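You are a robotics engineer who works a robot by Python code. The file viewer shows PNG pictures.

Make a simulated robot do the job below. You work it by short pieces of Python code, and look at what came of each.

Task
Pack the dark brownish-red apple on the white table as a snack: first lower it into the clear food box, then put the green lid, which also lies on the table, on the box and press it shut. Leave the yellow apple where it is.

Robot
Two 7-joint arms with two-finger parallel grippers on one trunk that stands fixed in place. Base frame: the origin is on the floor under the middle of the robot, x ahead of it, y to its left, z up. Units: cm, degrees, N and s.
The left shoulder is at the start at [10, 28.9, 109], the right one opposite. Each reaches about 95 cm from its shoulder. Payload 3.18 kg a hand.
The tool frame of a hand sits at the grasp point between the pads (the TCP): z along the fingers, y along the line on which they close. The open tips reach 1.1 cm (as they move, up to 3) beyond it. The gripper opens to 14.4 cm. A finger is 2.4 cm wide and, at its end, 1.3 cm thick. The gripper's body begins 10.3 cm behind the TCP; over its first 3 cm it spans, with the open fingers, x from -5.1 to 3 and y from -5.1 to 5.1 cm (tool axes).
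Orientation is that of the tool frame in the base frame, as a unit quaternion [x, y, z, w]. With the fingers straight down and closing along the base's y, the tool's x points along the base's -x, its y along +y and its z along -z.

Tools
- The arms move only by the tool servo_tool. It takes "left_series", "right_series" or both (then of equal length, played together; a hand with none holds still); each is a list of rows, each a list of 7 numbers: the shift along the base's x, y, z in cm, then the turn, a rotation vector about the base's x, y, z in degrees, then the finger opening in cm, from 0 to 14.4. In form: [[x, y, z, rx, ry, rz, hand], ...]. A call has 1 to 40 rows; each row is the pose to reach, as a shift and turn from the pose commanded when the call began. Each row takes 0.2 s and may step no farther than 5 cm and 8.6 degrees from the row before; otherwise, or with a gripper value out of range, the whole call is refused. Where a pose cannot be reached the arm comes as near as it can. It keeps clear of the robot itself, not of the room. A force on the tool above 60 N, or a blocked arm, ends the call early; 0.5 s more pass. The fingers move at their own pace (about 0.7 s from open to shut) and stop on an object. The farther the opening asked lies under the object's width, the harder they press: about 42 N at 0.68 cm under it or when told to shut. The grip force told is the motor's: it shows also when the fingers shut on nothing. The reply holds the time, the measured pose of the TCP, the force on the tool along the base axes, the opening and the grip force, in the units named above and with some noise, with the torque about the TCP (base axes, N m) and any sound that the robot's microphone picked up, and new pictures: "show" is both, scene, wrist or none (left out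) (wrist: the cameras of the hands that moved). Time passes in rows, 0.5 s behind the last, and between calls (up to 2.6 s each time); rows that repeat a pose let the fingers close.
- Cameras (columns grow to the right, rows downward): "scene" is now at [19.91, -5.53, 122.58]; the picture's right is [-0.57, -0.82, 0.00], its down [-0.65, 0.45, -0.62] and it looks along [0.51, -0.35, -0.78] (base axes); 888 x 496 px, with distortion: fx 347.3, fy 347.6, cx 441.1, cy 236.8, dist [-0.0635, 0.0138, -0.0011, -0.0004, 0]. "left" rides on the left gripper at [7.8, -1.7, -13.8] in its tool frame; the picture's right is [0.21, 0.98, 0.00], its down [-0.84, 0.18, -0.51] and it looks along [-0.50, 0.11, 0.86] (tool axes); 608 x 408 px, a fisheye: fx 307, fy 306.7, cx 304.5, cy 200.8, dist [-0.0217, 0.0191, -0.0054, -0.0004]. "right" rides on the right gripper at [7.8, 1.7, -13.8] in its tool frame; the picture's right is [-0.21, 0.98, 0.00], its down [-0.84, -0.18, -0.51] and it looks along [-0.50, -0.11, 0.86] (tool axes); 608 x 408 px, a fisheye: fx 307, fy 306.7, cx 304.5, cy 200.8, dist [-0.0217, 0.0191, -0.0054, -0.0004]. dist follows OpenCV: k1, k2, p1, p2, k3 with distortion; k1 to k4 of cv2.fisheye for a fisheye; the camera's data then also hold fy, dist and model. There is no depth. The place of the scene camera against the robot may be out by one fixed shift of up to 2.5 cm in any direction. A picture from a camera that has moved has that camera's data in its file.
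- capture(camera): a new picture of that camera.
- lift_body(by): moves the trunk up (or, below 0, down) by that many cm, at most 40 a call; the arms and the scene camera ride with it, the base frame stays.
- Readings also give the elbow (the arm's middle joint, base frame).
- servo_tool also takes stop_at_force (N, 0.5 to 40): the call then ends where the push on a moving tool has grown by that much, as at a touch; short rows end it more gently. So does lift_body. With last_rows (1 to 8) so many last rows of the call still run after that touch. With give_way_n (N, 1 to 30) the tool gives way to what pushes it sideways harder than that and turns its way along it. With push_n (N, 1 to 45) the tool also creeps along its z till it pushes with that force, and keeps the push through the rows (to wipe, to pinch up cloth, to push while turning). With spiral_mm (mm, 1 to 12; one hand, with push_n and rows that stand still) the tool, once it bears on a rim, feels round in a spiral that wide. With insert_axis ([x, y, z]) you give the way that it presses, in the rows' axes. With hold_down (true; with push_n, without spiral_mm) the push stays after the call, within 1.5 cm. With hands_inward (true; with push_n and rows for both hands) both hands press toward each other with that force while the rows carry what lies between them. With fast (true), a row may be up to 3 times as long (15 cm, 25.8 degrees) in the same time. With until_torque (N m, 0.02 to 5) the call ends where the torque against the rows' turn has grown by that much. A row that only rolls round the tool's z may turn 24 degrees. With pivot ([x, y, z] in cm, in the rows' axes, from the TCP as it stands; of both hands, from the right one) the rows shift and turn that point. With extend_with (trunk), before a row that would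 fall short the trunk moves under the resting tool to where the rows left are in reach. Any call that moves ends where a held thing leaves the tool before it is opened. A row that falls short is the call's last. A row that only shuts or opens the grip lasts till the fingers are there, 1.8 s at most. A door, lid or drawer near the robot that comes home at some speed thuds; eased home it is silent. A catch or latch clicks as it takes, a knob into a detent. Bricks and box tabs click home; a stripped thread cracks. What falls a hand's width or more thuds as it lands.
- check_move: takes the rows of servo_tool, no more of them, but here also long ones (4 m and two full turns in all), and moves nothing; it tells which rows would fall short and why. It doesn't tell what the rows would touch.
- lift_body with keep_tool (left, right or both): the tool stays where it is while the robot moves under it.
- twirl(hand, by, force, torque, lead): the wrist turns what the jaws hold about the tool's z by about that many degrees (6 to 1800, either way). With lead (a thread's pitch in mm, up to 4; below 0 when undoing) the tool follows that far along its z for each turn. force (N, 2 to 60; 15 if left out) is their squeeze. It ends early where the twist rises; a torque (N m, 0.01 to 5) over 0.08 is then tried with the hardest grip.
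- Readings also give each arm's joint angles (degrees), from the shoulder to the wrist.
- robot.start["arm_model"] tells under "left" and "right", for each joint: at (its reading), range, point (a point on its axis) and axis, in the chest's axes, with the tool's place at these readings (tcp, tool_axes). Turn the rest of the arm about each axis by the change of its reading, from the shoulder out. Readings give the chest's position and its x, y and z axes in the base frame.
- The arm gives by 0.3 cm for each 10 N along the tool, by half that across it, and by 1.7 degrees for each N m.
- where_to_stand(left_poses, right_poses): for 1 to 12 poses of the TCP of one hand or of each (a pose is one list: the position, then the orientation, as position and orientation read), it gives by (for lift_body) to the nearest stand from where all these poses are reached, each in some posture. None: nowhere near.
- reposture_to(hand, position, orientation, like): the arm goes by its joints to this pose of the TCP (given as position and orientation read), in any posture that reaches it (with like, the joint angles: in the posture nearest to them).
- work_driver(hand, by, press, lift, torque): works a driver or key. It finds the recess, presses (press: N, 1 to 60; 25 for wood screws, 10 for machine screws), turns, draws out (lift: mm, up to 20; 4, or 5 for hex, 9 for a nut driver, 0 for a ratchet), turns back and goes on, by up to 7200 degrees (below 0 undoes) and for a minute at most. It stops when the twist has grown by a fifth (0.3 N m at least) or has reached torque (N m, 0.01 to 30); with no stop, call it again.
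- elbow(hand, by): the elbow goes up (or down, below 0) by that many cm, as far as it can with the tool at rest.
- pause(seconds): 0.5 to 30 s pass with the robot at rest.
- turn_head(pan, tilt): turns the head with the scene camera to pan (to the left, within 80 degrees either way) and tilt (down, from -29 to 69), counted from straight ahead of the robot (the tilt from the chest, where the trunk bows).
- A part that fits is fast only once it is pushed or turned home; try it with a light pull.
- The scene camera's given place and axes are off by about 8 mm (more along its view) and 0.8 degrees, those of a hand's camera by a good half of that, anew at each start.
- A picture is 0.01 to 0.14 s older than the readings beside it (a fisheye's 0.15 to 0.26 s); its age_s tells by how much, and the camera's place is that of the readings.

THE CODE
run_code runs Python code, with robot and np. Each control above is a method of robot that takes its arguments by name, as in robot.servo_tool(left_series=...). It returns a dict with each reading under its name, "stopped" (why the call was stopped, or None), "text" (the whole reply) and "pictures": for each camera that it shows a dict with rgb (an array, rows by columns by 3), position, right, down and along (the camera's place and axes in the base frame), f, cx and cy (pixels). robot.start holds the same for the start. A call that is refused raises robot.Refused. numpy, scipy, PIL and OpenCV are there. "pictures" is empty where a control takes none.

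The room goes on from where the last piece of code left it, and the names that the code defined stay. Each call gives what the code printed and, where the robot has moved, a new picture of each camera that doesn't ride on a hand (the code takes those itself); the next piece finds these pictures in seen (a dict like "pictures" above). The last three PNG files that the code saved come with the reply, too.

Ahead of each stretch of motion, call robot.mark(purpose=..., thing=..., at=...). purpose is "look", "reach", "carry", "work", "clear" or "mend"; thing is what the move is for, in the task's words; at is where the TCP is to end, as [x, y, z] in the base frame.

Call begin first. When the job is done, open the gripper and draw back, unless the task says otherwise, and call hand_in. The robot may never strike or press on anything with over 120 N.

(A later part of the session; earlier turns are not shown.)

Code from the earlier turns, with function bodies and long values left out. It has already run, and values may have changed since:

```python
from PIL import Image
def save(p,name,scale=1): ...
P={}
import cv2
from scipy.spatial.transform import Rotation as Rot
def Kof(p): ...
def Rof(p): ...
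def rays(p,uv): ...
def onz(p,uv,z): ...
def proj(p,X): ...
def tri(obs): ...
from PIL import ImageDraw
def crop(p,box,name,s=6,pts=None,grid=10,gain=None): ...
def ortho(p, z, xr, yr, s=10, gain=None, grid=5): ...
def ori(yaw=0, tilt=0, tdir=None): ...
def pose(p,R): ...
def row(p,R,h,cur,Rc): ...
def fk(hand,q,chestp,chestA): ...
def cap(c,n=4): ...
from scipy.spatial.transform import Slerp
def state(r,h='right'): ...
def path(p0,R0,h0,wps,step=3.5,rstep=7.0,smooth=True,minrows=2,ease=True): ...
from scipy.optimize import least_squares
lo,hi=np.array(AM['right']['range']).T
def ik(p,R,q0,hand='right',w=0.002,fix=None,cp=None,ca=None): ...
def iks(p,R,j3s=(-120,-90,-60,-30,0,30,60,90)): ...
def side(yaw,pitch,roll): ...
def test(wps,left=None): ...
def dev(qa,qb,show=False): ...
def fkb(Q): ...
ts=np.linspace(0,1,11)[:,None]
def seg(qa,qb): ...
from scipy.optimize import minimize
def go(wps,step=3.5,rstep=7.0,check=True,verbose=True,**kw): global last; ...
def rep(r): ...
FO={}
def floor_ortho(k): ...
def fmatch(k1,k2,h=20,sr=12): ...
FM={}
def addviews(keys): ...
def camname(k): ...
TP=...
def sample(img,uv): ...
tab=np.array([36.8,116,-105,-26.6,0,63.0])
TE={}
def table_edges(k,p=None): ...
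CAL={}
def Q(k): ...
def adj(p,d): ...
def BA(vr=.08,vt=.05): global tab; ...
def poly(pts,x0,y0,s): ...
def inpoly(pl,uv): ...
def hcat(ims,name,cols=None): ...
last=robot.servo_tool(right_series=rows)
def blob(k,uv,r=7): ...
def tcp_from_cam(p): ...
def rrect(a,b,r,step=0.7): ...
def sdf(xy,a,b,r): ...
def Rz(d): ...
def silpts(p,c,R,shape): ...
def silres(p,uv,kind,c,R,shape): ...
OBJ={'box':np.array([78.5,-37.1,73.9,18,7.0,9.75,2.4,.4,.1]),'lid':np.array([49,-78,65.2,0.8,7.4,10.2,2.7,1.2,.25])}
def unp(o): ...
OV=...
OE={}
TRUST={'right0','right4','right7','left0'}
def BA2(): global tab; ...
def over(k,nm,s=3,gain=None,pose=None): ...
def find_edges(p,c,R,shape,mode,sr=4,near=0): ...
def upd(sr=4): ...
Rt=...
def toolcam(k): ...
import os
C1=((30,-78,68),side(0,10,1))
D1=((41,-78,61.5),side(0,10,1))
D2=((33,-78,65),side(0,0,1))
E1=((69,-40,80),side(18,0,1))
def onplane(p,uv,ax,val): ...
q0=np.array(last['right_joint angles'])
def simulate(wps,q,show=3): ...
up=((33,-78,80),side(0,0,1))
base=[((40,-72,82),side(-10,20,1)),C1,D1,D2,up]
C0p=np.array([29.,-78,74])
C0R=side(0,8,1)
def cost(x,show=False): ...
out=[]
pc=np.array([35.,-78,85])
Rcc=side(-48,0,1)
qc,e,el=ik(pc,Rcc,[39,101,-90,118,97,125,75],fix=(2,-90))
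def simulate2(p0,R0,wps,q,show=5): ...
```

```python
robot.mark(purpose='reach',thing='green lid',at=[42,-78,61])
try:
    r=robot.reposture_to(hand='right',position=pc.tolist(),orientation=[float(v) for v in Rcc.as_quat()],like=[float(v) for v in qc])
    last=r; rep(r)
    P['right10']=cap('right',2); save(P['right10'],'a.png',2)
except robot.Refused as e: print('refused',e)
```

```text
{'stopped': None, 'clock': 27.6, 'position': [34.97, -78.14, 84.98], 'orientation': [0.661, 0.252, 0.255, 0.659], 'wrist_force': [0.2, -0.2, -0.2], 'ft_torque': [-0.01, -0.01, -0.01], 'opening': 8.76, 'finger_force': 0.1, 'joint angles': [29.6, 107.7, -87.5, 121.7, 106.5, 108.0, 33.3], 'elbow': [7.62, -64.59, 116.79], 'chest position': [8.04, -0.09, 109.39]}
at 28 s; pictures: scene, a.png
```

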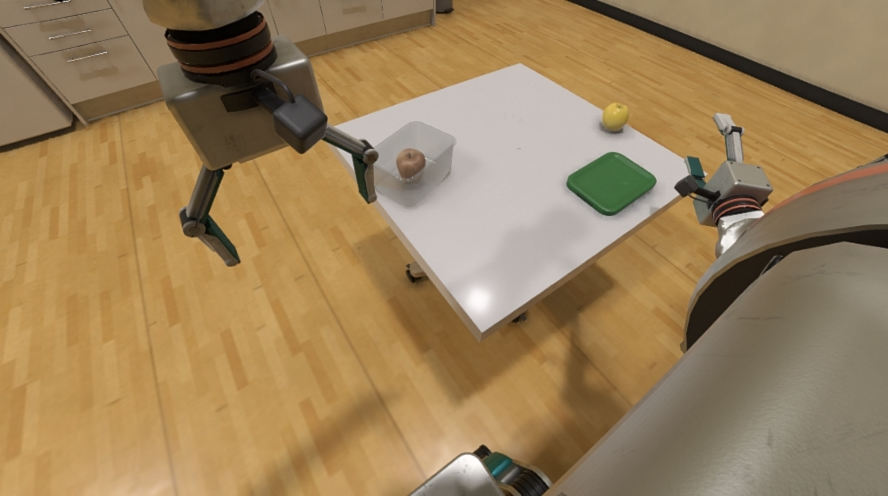

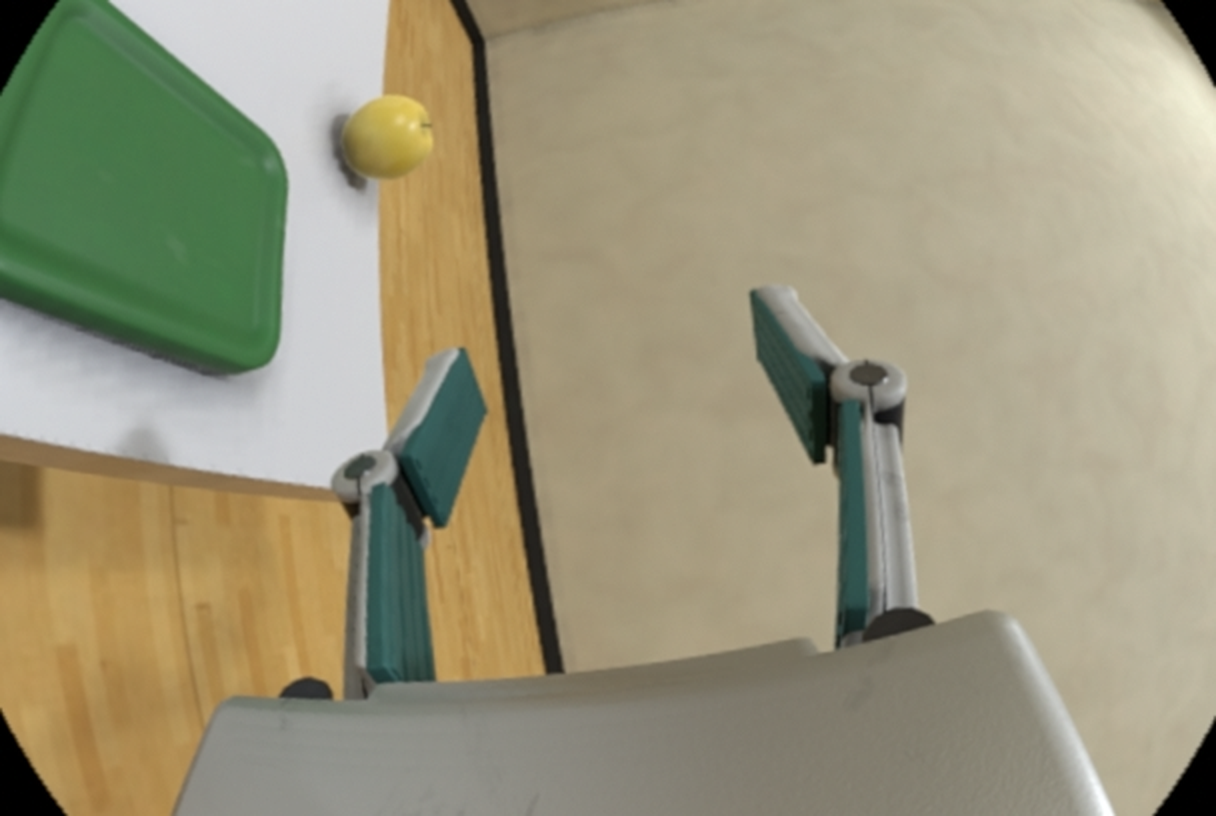

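```python
for c in ('left','right','scene'): P[c+'10']=cap(c,6)
def path(p0,R0,h0,wps,step=3.5,rstep=7.0,smooth=True,minrows=2,ease=True,tail=(.45,.15,.02)):
    ps=[np.array(p0,float)]+[np.array(w[0],float) for w in wps]; Rs=[R0]+[w[1] for w in wps]; hs=[h0]+[w[2] for w in wps]
    d=[max(np.linalg.norm(ps[i+1]-ps[i])/step,np.degrees((Rs[i+1]*Rs[i].inv()).magnitude())/rstep,1e-3) for i in range(len(wps))]
    s=np.r_[0,np.cumsum(d)]; sl=Slerp(s,Rot.concatenate(Rs)); ps=np.array(ps)
    if ease: v=np.r_[.35,.7,np.ones(max(0,int(np.ceil(s[-1]-1.05-sum(tail))))),tail]
    else: v=np.ones(max(minrows,int(np.ceil(s[-1]))))
    t=np.minimum(np.cumsum(v)/v.sum()*s[-1],s[-1]); rows=[]
    for ti in t:
        w=min(1.0,ti,s[-1]-ti) if smooth else 0
        tt=np.clip(ti+np.linspace(-w,w,7),0,s[-1])
        p=np.array([np.interp(tt,s,ps[:,k]).mean() for k in range(3)])
        rows.append(row(p,sl(tt).mean(),float(np.clip(np.interp(ti,s,hs),0,14.4)),ps[0],R0))
    return rows
Rd=side(0.5,3,1)
go([((31,-78,73),side(-12,3,1),10.8),((31,-78,62.3),Rd,11.5)],rstep=7.5)
for c in ('right','scene'): P[c+'11']=cap(c)
def rect(p,fwd,W=1200,H=700,f=900,pitch=0):
    # upright pinhole view, looking along azimuth fwd
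    a=np.radians(fwd);b=np.radians(pitch); al=np.array([np.cos(a)*np.cos(b),np.sin(a)*np.cos(b),-np.sin(b)]); ri=np.array([np.sin(a),-np.cos(a),0]); dn=np.cross(al,ri)
    u,v=np.meshgrid(np.arange(W)-W/2,np.arange(H)-H/2); D=al*f+u[...,None]*ri+v[...,None]*dn
    uv=proj(p,p['position']+D.reshape(-1,3)).astype(np.float32).reshape(H,W,2)
    return dict(rgb=cv2.remap(p['rgb'],uv[...,0],uv[...,1],cv2.INTER_CUBIC),position=p['position'],right=ri,down=dn,along=al,f=f,fy=f,cx=W/2,cy=H/2,dist=np.zeros(5),model='radial')
def draw(p,sets,name=None,gain=None):
    a=p['rgb']
    if gain: a=np.clip((a.astype(float)-gain[0])/(gain[1]-gain[0])*255,0,255).astype(np.uint8)
    im=Image.fromarray(a);d=ImageDraw.Draw(im)
    for col,X in sets:
        for u,v in proj(p,X): d.ellipse([u-1,v-1,u+1,v+1],fill=col)
    if name: im.save(name)
    return im
def ring(c,R,shape,dz=0,inset=0):
    xy,n=rrect(*shape[:3]); return np.c_[xy-inset*n,np.full(len(xy),dz)]@R.T+c
v=rect(Q('right11'),-14,f=1300,pitch=3); draw(v,[],'b.png')
save(P['right11'],'a.png',2)
```

```text
{'stopped': None, 'clock': 30.5, 'position': [31.0, -77.91, 62.28], 'orientation': [0.51, 0.516, 0.488, 0.485], 'wrist_force': [0.3, -0.1, 0.9], 'ft_torque': [0.0, 0.01, 0.03], 'opening': 11.41, 'finger_force': 0.0, 'joint angles': [17.1, 68.6, -105.1, 45.1, 58.5, 117.2, 74.5], 'elbow': [10.1, -61.8, 92.87], "right joints allow a turn about the tool's z of": [100.0, -250.0], 'chest position': [8.02, -0.09, 109.44]}
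["right joints allow a turn about the tool's z of: [100.0, -250.0]"]
at 30 s; pictures: scene, b.png, a.png
```

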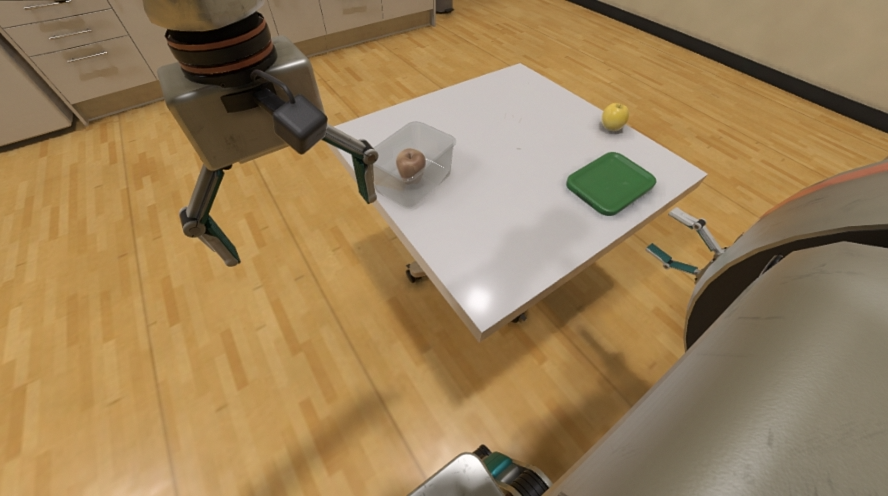

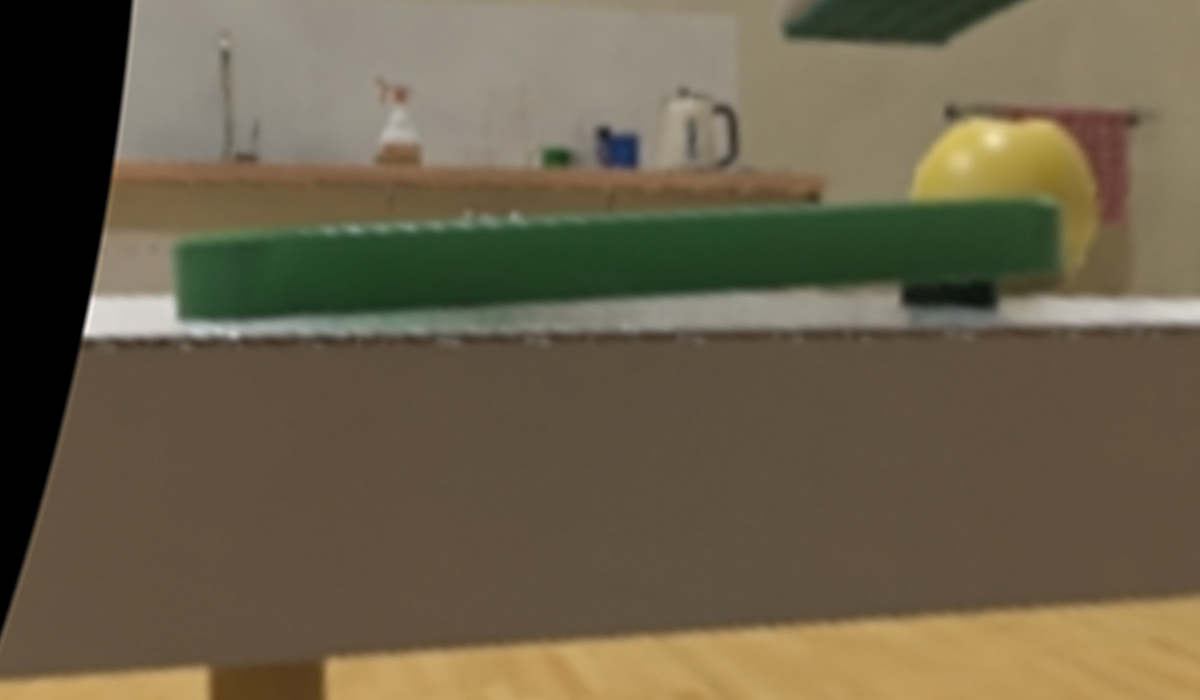

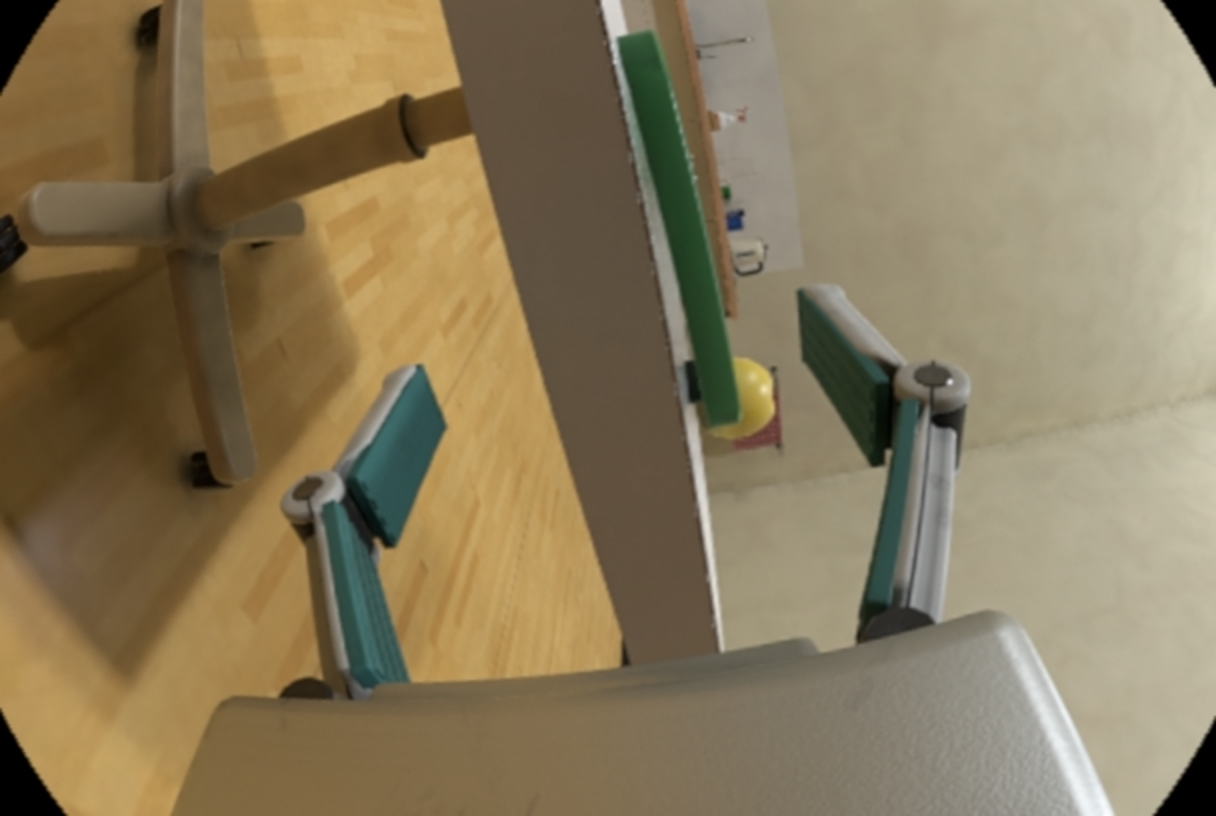

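```python
def find_edges(p,c,R,shape,mode,sr=4,near=0):
    X,M,T,kind=silpts(p,c,R,shape); uv=proj(p,X); tg=proj(p,X+.05*T)-uv; n=np.c_[-tg[:,1],tg[:,0]]; n/=np.linalg.norm(n,axis=1,keepdims=True)
    n*=np.sign(((proj(p,X+.05*M)-uv)*n).sum(1))[:,None]
    rgb=p['rgb'].astype(float); s=np.arange(-sr-2,sr+2.01,.25); out=[]
    for j,(a,nn,kd) in enumerate(zip(uv,n,kind)):
        if not(7<a[0]<rgb.shape[1]-7 and 7<a[1]<rgb.shape[0]-7): continue
        q=a+s[:,None,None]*nn+np.arange(-1.5,1.6,1)[None,:,None]*np.array([-nn[1],nn[0]])
        col=np.stack([sample(rgb[...,i],q).mean(1) for i in range(3)],1)
        if mode=='box':
            if col.mean(1).min()<105 or col.mean(1).max()>235: continue
            g=np.gradient(col[:,0])*4*(near if kd==1 else 1); thr=2.0
        else:
            gr=col[:,1]-(col[:,0]+col[:,2])/2
            if gr[0]<18 or abs(gr[-1])>7 or col[-1].min()<90: continue
            g=-np.gradient(gr)*4; thr=4
            if kd==0: g=np.gradient(col[:,2])*4
        i=g[7:-7].argmax()+7
        if g[i]<thr or i in(7,len(s)-8): continue
        w=np.maximum(g[i-6:i+7]-.3*g[i],0); out.append((kd,*(a+nn*(s[i-6:i+7]@w/w.sum()))))
    return np.array(out).reshape(-1,3)
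def unp(o): return o[:3],(Rz(o[3]) if len(o)==9 else Rot.from_euler('ZYX',[o[3],o[10],o[9]],degrees=True).as_matrix()),o[4:9]
v=rect(Q('right11'),-14,f=1300,pitch=3)
for nm,uv in (('top',[(300,228),(600,212),(1000,198)]),('bot',[(300,314),(600,296),(1000,278)])): print(nm,onplane(v,uv,0,41.8).round(2).tolist())
print('table',onplane(v,[(200,338),(600,336),(1100,331),(100,672),(600,634),(1100,602)],0,36.8).round(2).tolist())
print('tab',onplane(v,[(902,305),(997,307),(902,283)],1,-87.9).round(2).tolist())
FING=[(14.39,[(184.6,194.2),(198.7,225.7),(427.8,146),(429.2,183)]),(8.76,[(231.7,173),(243.5,205.3),(374.3,145),(378.5,180)])]
TRUST|={'right10','right11','scene10','left10','scene0'}
addviews(['right10','right11','scene10','left10'])
for k in ('right10','scene10','left10'): table_edges(k,Q(k))
OV['lid']=['right0','right1','right2','right10','scene10'];OV['box']+=['scene10','left10']
OBJ['lid']=np.array([49.2,-78,65.7,0.5,7.4,10.1,2.9,1.55,.15,-2.1,0])
def BA2():
    global tab
    keys=list(FO); cams=['right','left','scene']
    def unpack(x):
        return {c:x[6*i:6*i+6] for i,c in enumerate(cams)},x[18:24],{'box':x[24:33],'lid':x[33:44]},x[44:47],{k:x[47+6*i:53+6*i] for i,k in enumerate(keys)}
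    tc=dict(P['right0']);tc['position']=np.array([7.8,1.7,-13.8]);tc['right'],tc['down'],tc['along']=Rt.T
    def f(x,parts=False):
        C,t,O,Fz,V=unpack(x); Q={k:adj(adj(P[k],C[camname(k)]),V[k]) for k in keys}; r1=[];r2=[];r3=[];r4=[];r5=[]
        for (a,b),(ua,ub) in FM.items(): r1.append((proj(Q[b],onz(Q[a],ua,0))-ub).ravel()/0.4)
        for k,E in TE.items():
            X=onz(Q[k],E[:,1:],t[5]); dist=np.linalg.norm(X-Q[k]['position'],axis=1); c,s=np.cos(np.radians(t[4])),np.sin(np.radians(t[4]))
            Y=(X[:,:2]-[76,-66])@np.array([[c,-s],[s,c]])+[76,-66]; e=E[:,0].astype(int)
            r2.append((Y[np.arange(len(e)),e//2]-t[e])/dist*307*np.sqrt((Q[k]['position'][2]-t[5])/dist)/0.5)
        for tp in TP:
            X=np.mean([onz(Q[k],u,t[5])[0] for k,u in tp.items() if k.startswith('right')],0)
            for k,u in tp.items(): r3.append((proj(Q[k],X)[0]-u)/0.3)
        for (nm,k),E in OE.items(): r4.append(silres(Q[k],E[:,1:],E[:,0],*unp(O[nm]))/0.7)
        for (w,uv),z in zip(FING,Fz): r5.append((proj(adj(tc,C['right']),[(Fz[2],-w/2,z),(-Fz[2],-w/2,z),(Fz[2],w/2,z),(-Fz[2],w/2,z)])-uv).ravel()/0.7)
        pr=[C['right']/np.r_[[.35]*3,[.3]*3],C['left']/np.r_[[.35]*3,[.3]*3],C['scene']/np.r_[[.6]*3,[1.3]*3]]+[V[k]/(np.r_[[.1]*3,[.08]*3] if k in TRUST else np.r_[[.4]*3,[.35]*3]) for k in keys]
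        pr+=[(O['box'][7:]-[.4,.1])/[.15,.07],(O['lid'][7:]-[1.55,.15,-2.1,0])/[.05,.07,.15,.1],[(Fz[0]-1.1)/.08]]
        R_=[np.concatenate(z) for z in (r1,r2,r3,r4,r5,pr)]
        return R_ if parts else np.concatenate(R_)
    x0=np.concatenate([CAL[c][:6] for c in cams]+[tab,OBJ['box'],OBJ['lid'],[1.1,2.6,1.2]]+[CAL.get(k,np.zeros(6)) for k in keys])
    s=least_squares(f,x0,loss='cauchy',f_scale=1.5,max_nfev=14)
    C,tab,O,Fz,V=unpack(s.x); CAL.update(C);CAL.update(V);OBJ.update(O)
    sd=np.sqrt(np.diag(np.linalg.inv(s.jac.T@s.jac)))
    for i,c in enumerate(cams): print(c,C[c].round(2),sd[6*i:6*i+6].round(2))
    print('table',tab.round(2),sd[18:24].round(2),[round(float(np.median(abs(z))),2) for z in f(s.x,True)],s.cost,'fingers',Fz.round(2))
    print('box',O['box'].round(2),sd[24:33].round(2));print('lid',O['lid'].round(2),sd[33:44].round(2))
    print({k:V[k].round(2).tolist() for k in keys if k in TRUST})
upd(4);BA2();upd(2.5);BA2()
v=rect(Q('right11'),-14,f=1300,pitch=3);c,R,sh=unp(OBJ['lid'])
te=np.array([(tab[0],y,tab[5]) for y in np.arange(-100,-60,.5)])
draw(v,[('red',ring(c,R,sh)),('yellow',ring(c,R,sh,-sh[3])),('blue',te)],'a.png')
hcat([over(k,'lid') for k in ('right0','scene10','right2','right10')],'b.png',2);os.remove('/tmp/t.png')
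```

```text
top [[41.8, -70.44, 65.78], [41.8, -76.23, 66.15], [41.8, -85.06, 66.57]]
bot [[41.8, -70.42, 64.17], [41.8, -76.23, 64.49], [41.8, -85.09, 64.86]]
table [[36.8, -68.89, 63.94], [36.8, -74.99, 63.91], [36.8, -84.06, 63.91], [36.8, -67.41, 59.04], [36.8, -74.99, 59.11], [36.8, -84.17, 59.08]]
tab [[51.79, -87.9, 64.09], [46.59, -87.9, 64.13], [51.81, -87.9, 64.74]]
code46:44: RuntimeWarning: invalid value encountered in sqrt
  r2.append((Y[np.arange(len(e)),e//2]-t[e])/dist*307*np.sqrt((Q[k]['position'][2]-t[5])/dist)/0.5)
right [-0.08  0.    0.12 -0.14  0.06 -0.44] [0.06 0.08 0.09 0.03 0.05 0.07]
left [-0.54  0.24  0.14 -0.17  0.01 -0.37] [0.08 0.09 0.13 0.12 0.13 0.12]
scene [ 0.16  0.2  -0.42  0.04 -1.05 -0.8 ] [0.08 0.1  0.11 0.17 0.1  0.13]
table [  36.76  112.04 -105.24  -26.56   -0.19   63.88] [0.08 0.12 0.1  0.08 0.11 0.08] [0.16, 0.14, 0.23, 0.18, 0.14, 0.23] 380.714580438835 fingers [1.04 2.55 1.19]
box [ 78.13 -37.31  74.21  18.68   7.06   9.65   2.63   0.33   0.15] [0.09 0.07 0.08 0.14 0.03 0.03 0.05 0.14 0.08]
lid [ 49.05 -77.83  66.29   0.15   7.35   9.86   2.92   1.54   0.14  -2.34   0.02] [0.09 0.1  0.09 0.16 0.02 0.03 0.06 0.05 0.07 0.24 0.1 ]
{'right0': [-0.0, 0.01, -0.04, 0.15, 0.02, -0.01], 'left0': [-0.01, 0.02, 0.08, -0.01, -0.03, 0.02], 'scene0': [0.0, 0.01, -0.0, -0.02, 0.0, -0.01], 'right4': [0.02, 0.0, 0.05, -0.02, -0.1, -0.03], 'right7': [0.01, -0.02, -0.07, -0.05, 0.09, -0.08], 'right10': [-0.01, -0.06, 0.02, -0.06, -0.26, 0.0], 'right11': [0.0, 0.0, -0.0, -0.0, -0.0, 0.0], 'scene10': [-0.0, -0.0, -0.01, 0.01, -0.01, 0.01], 'left10': [-0.0, -0.0, -0.05, -0.01, 0.04, -0.02]}
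right [-0.08  0.    0.11 -0.14  0.06 -0.43] [0.06 0.08 0.09 0.03 0.04 0.07]
left [-0.54  0.24  0.13 -0.18  0.   -0.36] [0.08 0.09 0.13 0.12 0.13 0.12]
scene [ 0.16  0.19 -0.42  0.04 -1.04 -0.8 ] [0.08 0.1  0.11 0.17 0.1  0.13]
table [  36.76  112.04 -105.23  -26.55   -0.18   63.87] [0.08 0.12 0.1  0.08 0.11 0.08] [0.16, 0.14, 0.23, 0.17, 0.13, 0.24] 375.6128246350835 fingers [1.04 2.56 1.19]
box [ 78.13 -37.31  74.2   18.69   7.06   9.65   2.63   0.33   0.16] [0.09 0.07 0.08 0.14 0.03 0.03 0.05 0.14 0.08]
lid [ 49.06 -77.83  66.28   0.18   7.35   9.86   2.92   1.55   0.13  -2.38   0.02] [0.09 0.1  0.09 0.16 0.02 0.03 0.06 0.05 0.07 0.25 0.09]
{'right0': [0.0, 0.01, -0.04, 0.14, 0.03, -0.0], 'left0': [-0.01, 0.02, 0.08, -0.01, -0.03, 0.02], 'scene0': [0.0, 0.01, -0.0, -0.02, -0.0, -0.01], 'right4': [0.02, 0.01, 0.05, -0.02, -0.11, -0.03], 'right7': [0.01, -0.01, -0.07, -0.05, 0.08, -0.08], 'right10': [-0.02, -0.07, 0.02, -0.05, -0.27, 0.0], 'right11': [0.0, -0.0, 0.0, 0.0, -0.0, -0.0], 'scene10': [-0.0, -0.0, -0.01, 0.01, -0.01, 0.01], 'left10': [-0.0, -0.0, -0.05, -0.01, 0.04, -0.02]}
at 30 s; pictures: a.png, b.png
```

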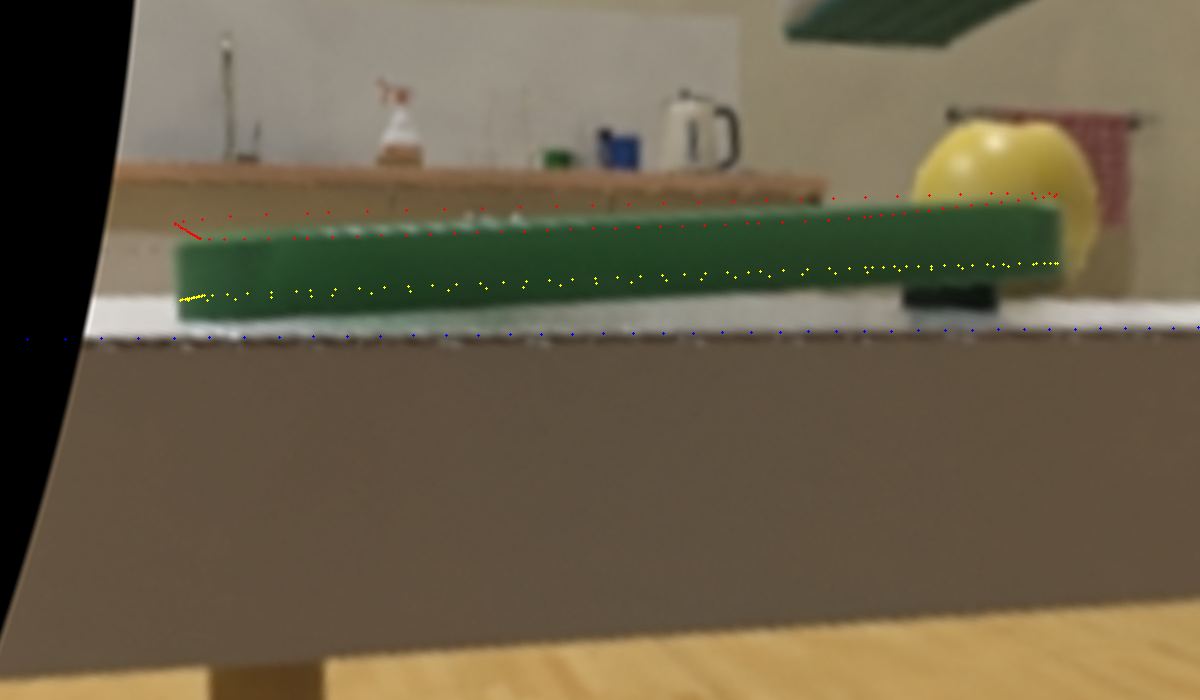

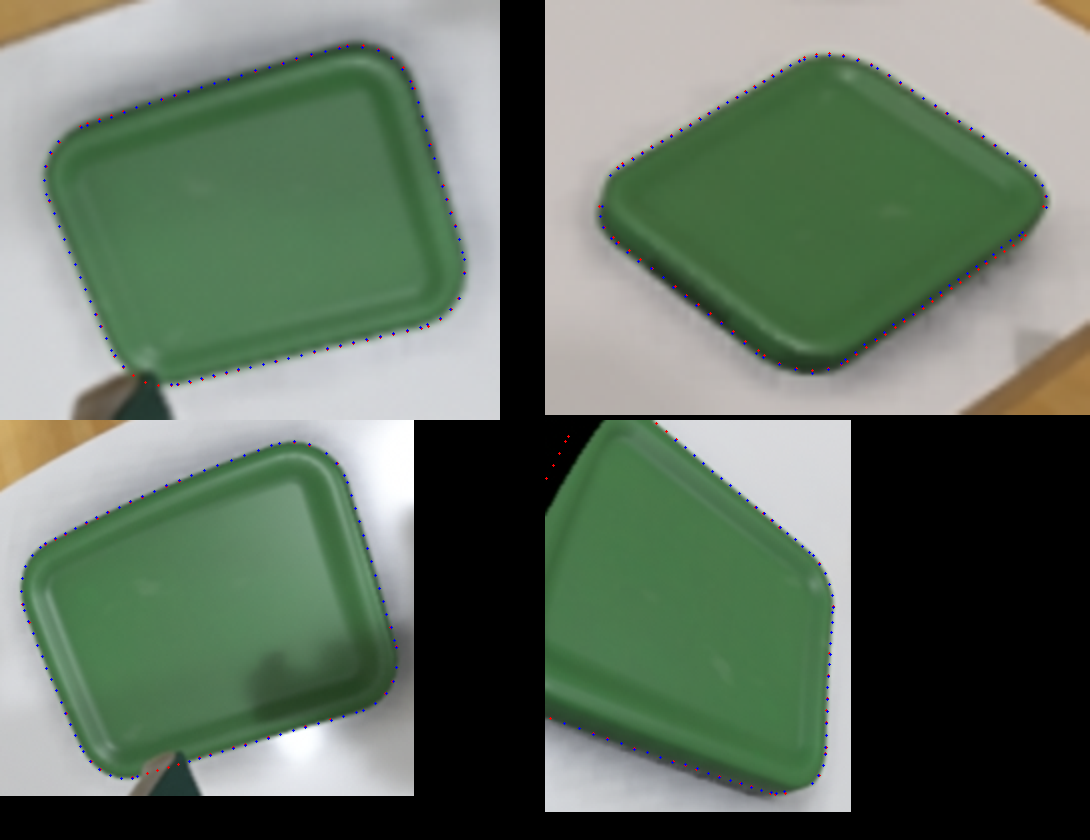

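```python
LSH=np.array([7.42,10.02,3.0,1.67,.15])
Rd=Rot.from_euler('x',-2.7,degrees=True)*side(0.3,4,1)
tip=np.array([0,5.7,2.1])
pt=np.array([47,-77.8,66.9])-Rd.apply(tip); print(pt)
robot.mark(purpose='reach',thing='green lid',at=(pt-[0,0,.9]).round(1).tolist())
go([(pt,Rd,11.5)],step=3,h0=11.5)
P['right12']=cap('right',2)
last=robot.servo_tool(right_series=[[0,0,-0.12*i,0,0,0,11.5] for i in range(1,13)],stop_at_force=4); rep(last)
for c in ('right','scene'): P[c+'13']=cap(c)
draw(rect(Q('right13'),-25,f=650,pitch=-5),[],'a.png'); crop(P['scene13'],(540,130,740,290),'b.png',5)
```

```text
[ 44.50753776 -78.07398828  61.36713795]
{'stopped': None, 'clock': 32.3, 'position': [44.56, -78.08, 61.51], 'orientation': [0.504, 0.53, 0.472, 0.493], 'wrist_force': [-0.3, 0.6, 0.0], 'ft_torque': [0.01, -0.02, 0.03], 'opening': 11.41, 'finger_force': 0.0, 'joint angles': [30.8, 65.6, -100.7, 40.1, 60.8, 93.8, 85.6], 'elbow': [14.49, -60.91, 92.01], "right joints allow a turn about the tool's z of": [90.0, -260.0], 'chest position': [8.02, -0.09, 109.43]}
["right joints allow a turn about the tool's z of: [90.0, -260.0]"]
{'stopped': "stopped in row 12 (right hand): the force on the tool changed by as much as was asked; the commanded pose now lies on the row's line, as far along as the tool got", 'clock': 35.6, 'position': [44.52, -78.02, 60.24], 'orientation': [0.505, 0.528, 0.472, 0.494], 'wrist_force': [-0.8, -0.5, 2.0], 'ft_torque': [0.0, -0.01, -0.04], 'opening': 11.41, 'finger_force': 1.5, 'joint angles': [29.6, 62.0, -100.5, 34.3, 61.0, 94.3, 87.7], 'elbow': [14.48, -59.76, 89.84], "right joints allow a turn about the tool's z of": [80.0, -260.0], 'chest position': [8.01, -0.08, 109.43]}
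["right joints allow a turn about the tool's z of: [80.0, -260.0]", "stopped in row 12 (right hand): the force on the tool changed by as much as was asked; the commanded pose now lies on the row's line, as far along as the tool got"]
at 36 s; pictures: scene, a.png, b.png
```

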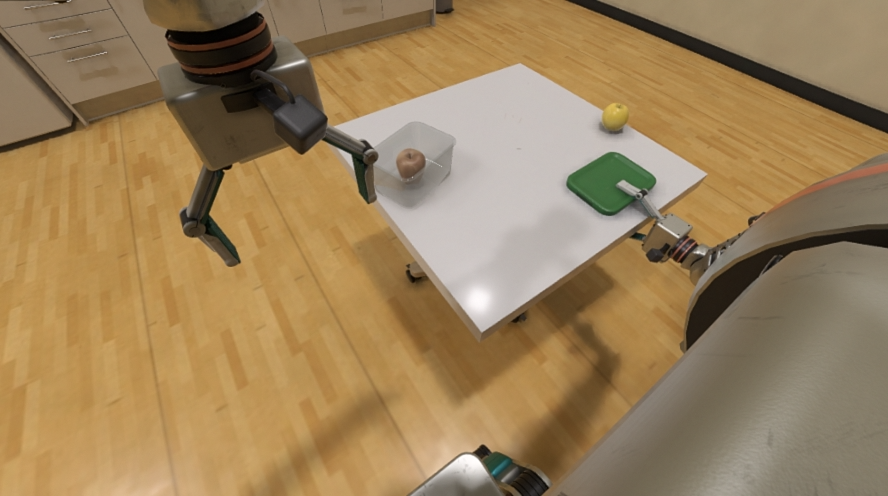

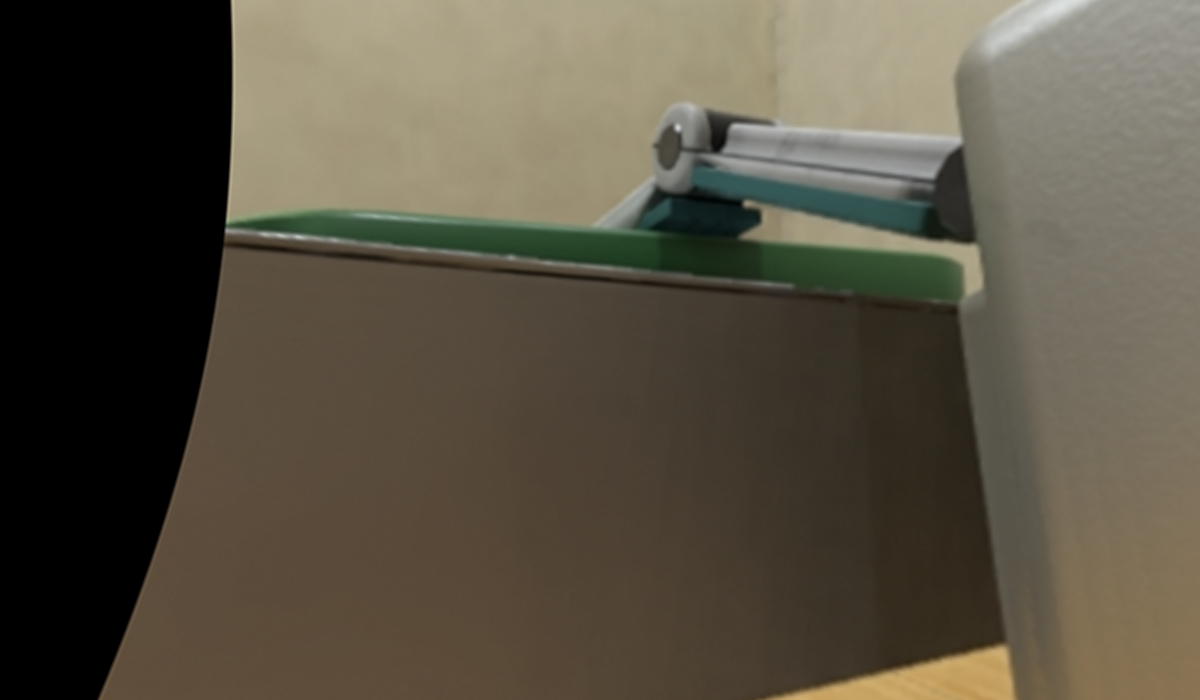

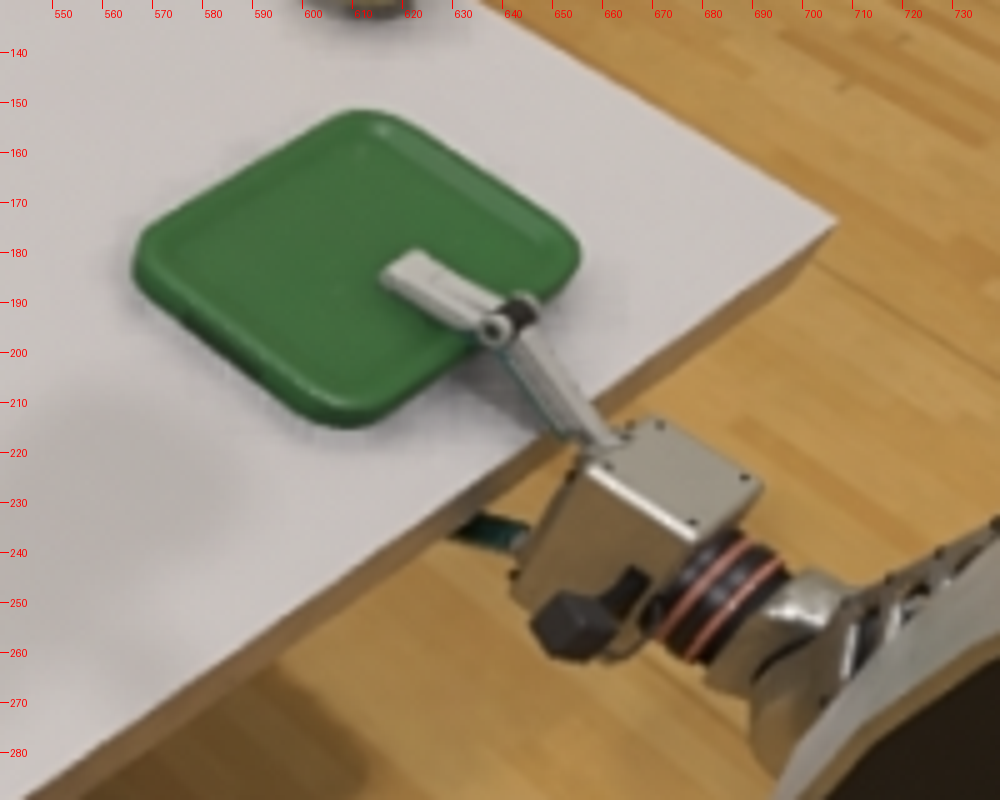

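```python
robot.mark(purpose='work',thing='green lid',at=[36.7,-78,60.1])
xs=[0,.3,.9,1.8,2.8,3.8,4.8,5.8,6.7,7.4,7.75,7.8]
last=robot.servo_tool(right_series=[[-x,0,-0.12,0,0,0,11.5] for x in xs]); rep(last)
for c in ('right','scene'): P[c+'14']=cap(c)
draw(rect(Q('right14'),-25,f=650,pitch=-5),[],'a.png'); crop(P['scene14'],(540,130,740,290),'b.png',5)
```

```text
{'stopped': None, 'clock': 38.2, 'position': [36.87, -78.05, 60.22], 'orientation': [0.503, 0.529, 0.472, 0.494], 'wrist_force': [1.0, 0.9, 4.8], 'ft_torque': [-0.05, 0.0, -0.02], 'opening': 11.45, 'finger_force': 1.5, 'joint angles': [20.2, 64.5, -98.7, 38.2, 59.3, 104.7, 80.9], 'elbow': [11.62, -60.59, 90.3], "right joints allow a turn about the tool's z of": [90.0, -260.0], 'chest position': [8.01, -0.05, 109.44]}
["right joints allow a turn about the tool's z of: [90.0, -260.0]"]
at 38 s; pictures: scene, a.png, b.png
```

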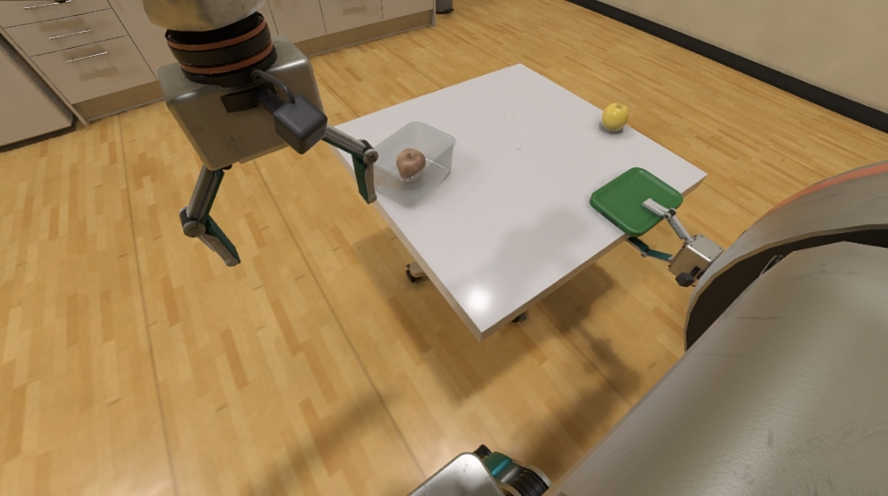

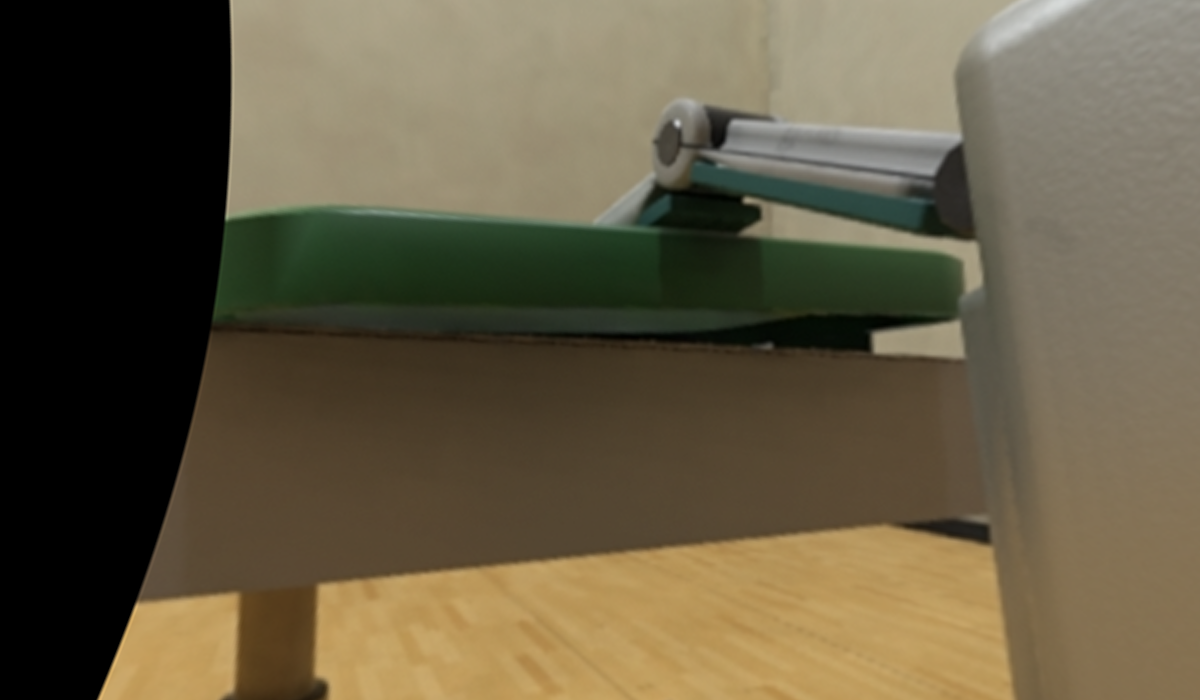

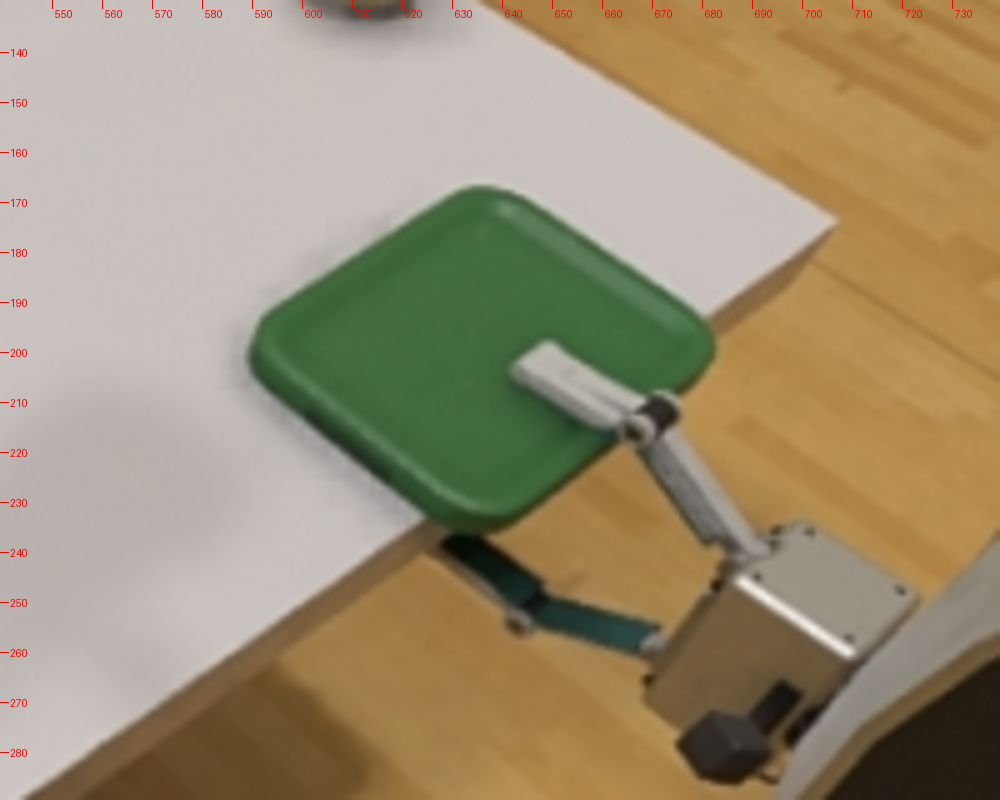

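```python
v=rect(Q('right14'),-32,W=1400,H=500,f=1100,pitch=-9)
a=(np.clip(v['rgb']/140.,0,1)**0.6*255).astype(np.uint8); Image.fromarray(a).save('a.png')
Lc=np.array([41.4,-77.78,66.12]);LR=Rot.from_euler('ZYX',[0.2,0,-2.7],degrees=True).as_matrix()
v2=dict(v);v2['rgb']=a
draw(v2,[('red',ring(Lc,LR,LSH)),('yellow',ring(Lc,LR,LSH,-LSH[3])),('blue',te)],'b.png')
def fit_scene(k,c,R,sh,dof=(0,1,5),sr=4):
    p=Q(k); x=np.zeros(6)
    for it in range(3):
        cc=c+x[:3];RR=Rot.from_rotvec(np.radians(x[3:])).as_matrix()@R
        E=find_edges(p,cc,RR,sh,'lid',sr)
        def f(y):
            z=np.zeros(6);z[list(dof)]=y; return silres(p,E[:,1:],E[:,0],c+z[:3],Rot.from_rotvec(np.radians(z[3:])).as_matrix()@R,sh)
        s=least_squares(f,x[list(dof)],loss='cauchy',f_scale=.5); x[list(dof)]=s.x
    return c+x[:3],x[3:],len(E),np.median(abs(s.fun))
c,R,sh=unp(OBJ['lid'])
print(fit_scene('scene11',c,R,sh));print(fit_scene('scene13',c,R,sh));print(fit_scene('scene14',c-[7.7,0,0],R,sh))
```

```text
(array([ 49.07404862, -77.72708496,  66.2760793 ]), array([0.        , 0.        , 0.20163527]), 90, np.float64(0.23255430641800634))
(array([ 49.05063117, -77.76904328,  66.2760793 ]), array([ 0.        ,  0.        , -0.11369532]), 81, np.float64(0.16744170737333536))
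(array([ 41.45490432, -77.82310532,  66.2760793 ]), array([0.        , 0.        , 0.00967597]), 62, np.float64(0.10984065373014665))
at 38 s; pictures: a.png, b.png
```

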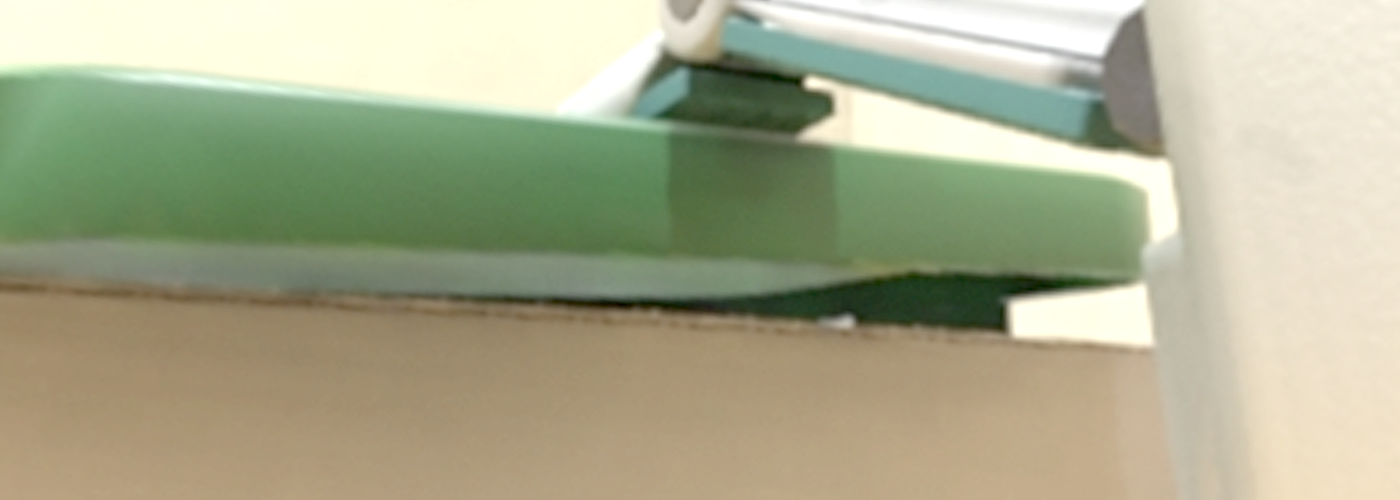

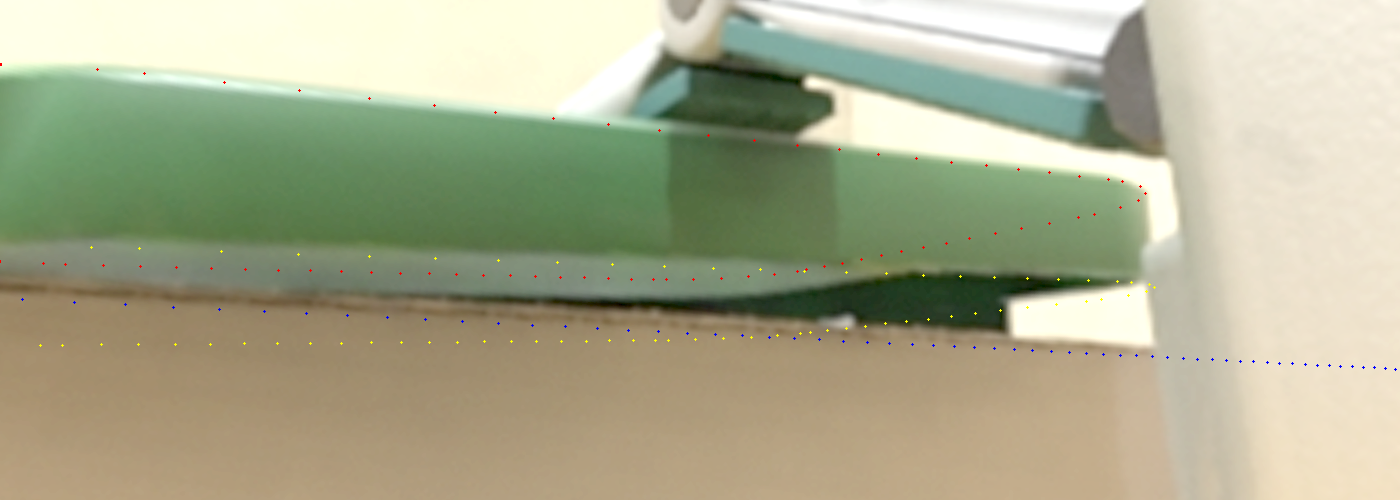

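```python
Rg=Rot.from_euler('x',-2.7,degrees=True)*side(0.2,0,1)
pg=np.array([32.55,-77.8,65.35])
robot.mark(purpose='reach',thing='green lid',at=pg.tolist())
cur,Rc,hc=state(last); sl=Slerp([0,1],Rot.concatenate([Rc,Rg]))
W=[(36.87,60.7,0,11.5),(36.6,61.2,0,11.5),(35.5,61.5,.2,11.5),(34,61.7,.4,11.5),(32.8,62.3,.6,11.5),(32.5,63.4,.8,11.5),(32.55,64.5,1,10.8),(32.55,65.15,1,9),(32.55,65.35,1,7),(32.55,65.35,1,4.6)]
rows=[row((x,cur[1]+(pg[1]-cur[1])*t,z),sl(t),w,cur+[-.1,0,-.08],Rc) for x,z,t,w in W]
print(robot.check_move(right_series=rows)['text'])
last=robot.servo_tool(right_series=rows); rep(last)
for c in ('right','scene'): P[c+'15']=cap(c)
def fingers(r,zt=2.95):
    p,R,w=state(r); return p+R.apply([(x,s*w/2,z) for s in (1,-1) for x,z in [(1.2,zz) for zz in np.arange(zt,-2,-.5)]+[(xx,zt) for xx in np.arange(-1.2,1.2,.4)]])
v=rect(Q('right15'),-20,W=1400,H=600,f=1000)
draw(v,[('red',ring(Lc,LR,LSH)),('yellow',ring(Lc,LR,LSH,-LSH[3])),('blue',te),('magenta',fingers(last))],'a.png'); crop(P['scene15'],(540,130,740,290),'b.png',5)
c,R,sh=unp(OBJ['lid']);print(fit_scene('scene15',c-[7.7,0,0],R,sh))
```

```text
every row is in reach
{'stopped': None, 'clock': 41.1, 'position': [32.58, -77.79, 65.03], 'orientation': [0.488, 0.514, 0.489, 0.51], 'wrist_force': [-0.2, 1.5, 0.2], 'ft_torque': [0.01, 0.01, -0.01], 'opening': 4.58, 'finger_force': 0.1, 'joint angles': [14.5, 73.1, -96.0, 51.9, 54.7, 115.7, 70.1], 'elbow': [9.87, -63.05, 95.56], "right joints allow a turn about the tool's z of": [100.0, -240.0], 'chest position': [8.02, -0.09, 109.44]}
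["right joints allow a turn about the tool's z of: [100.0, -240.0]"]
(array([ 41.34598253, -77.76149387,  66.2760793 ]), array([0.        , 0.        , 0.22089077]), 63, np.float64(0.124443201330571))
at 41 s; pictures: scene, a.png, b.png
```

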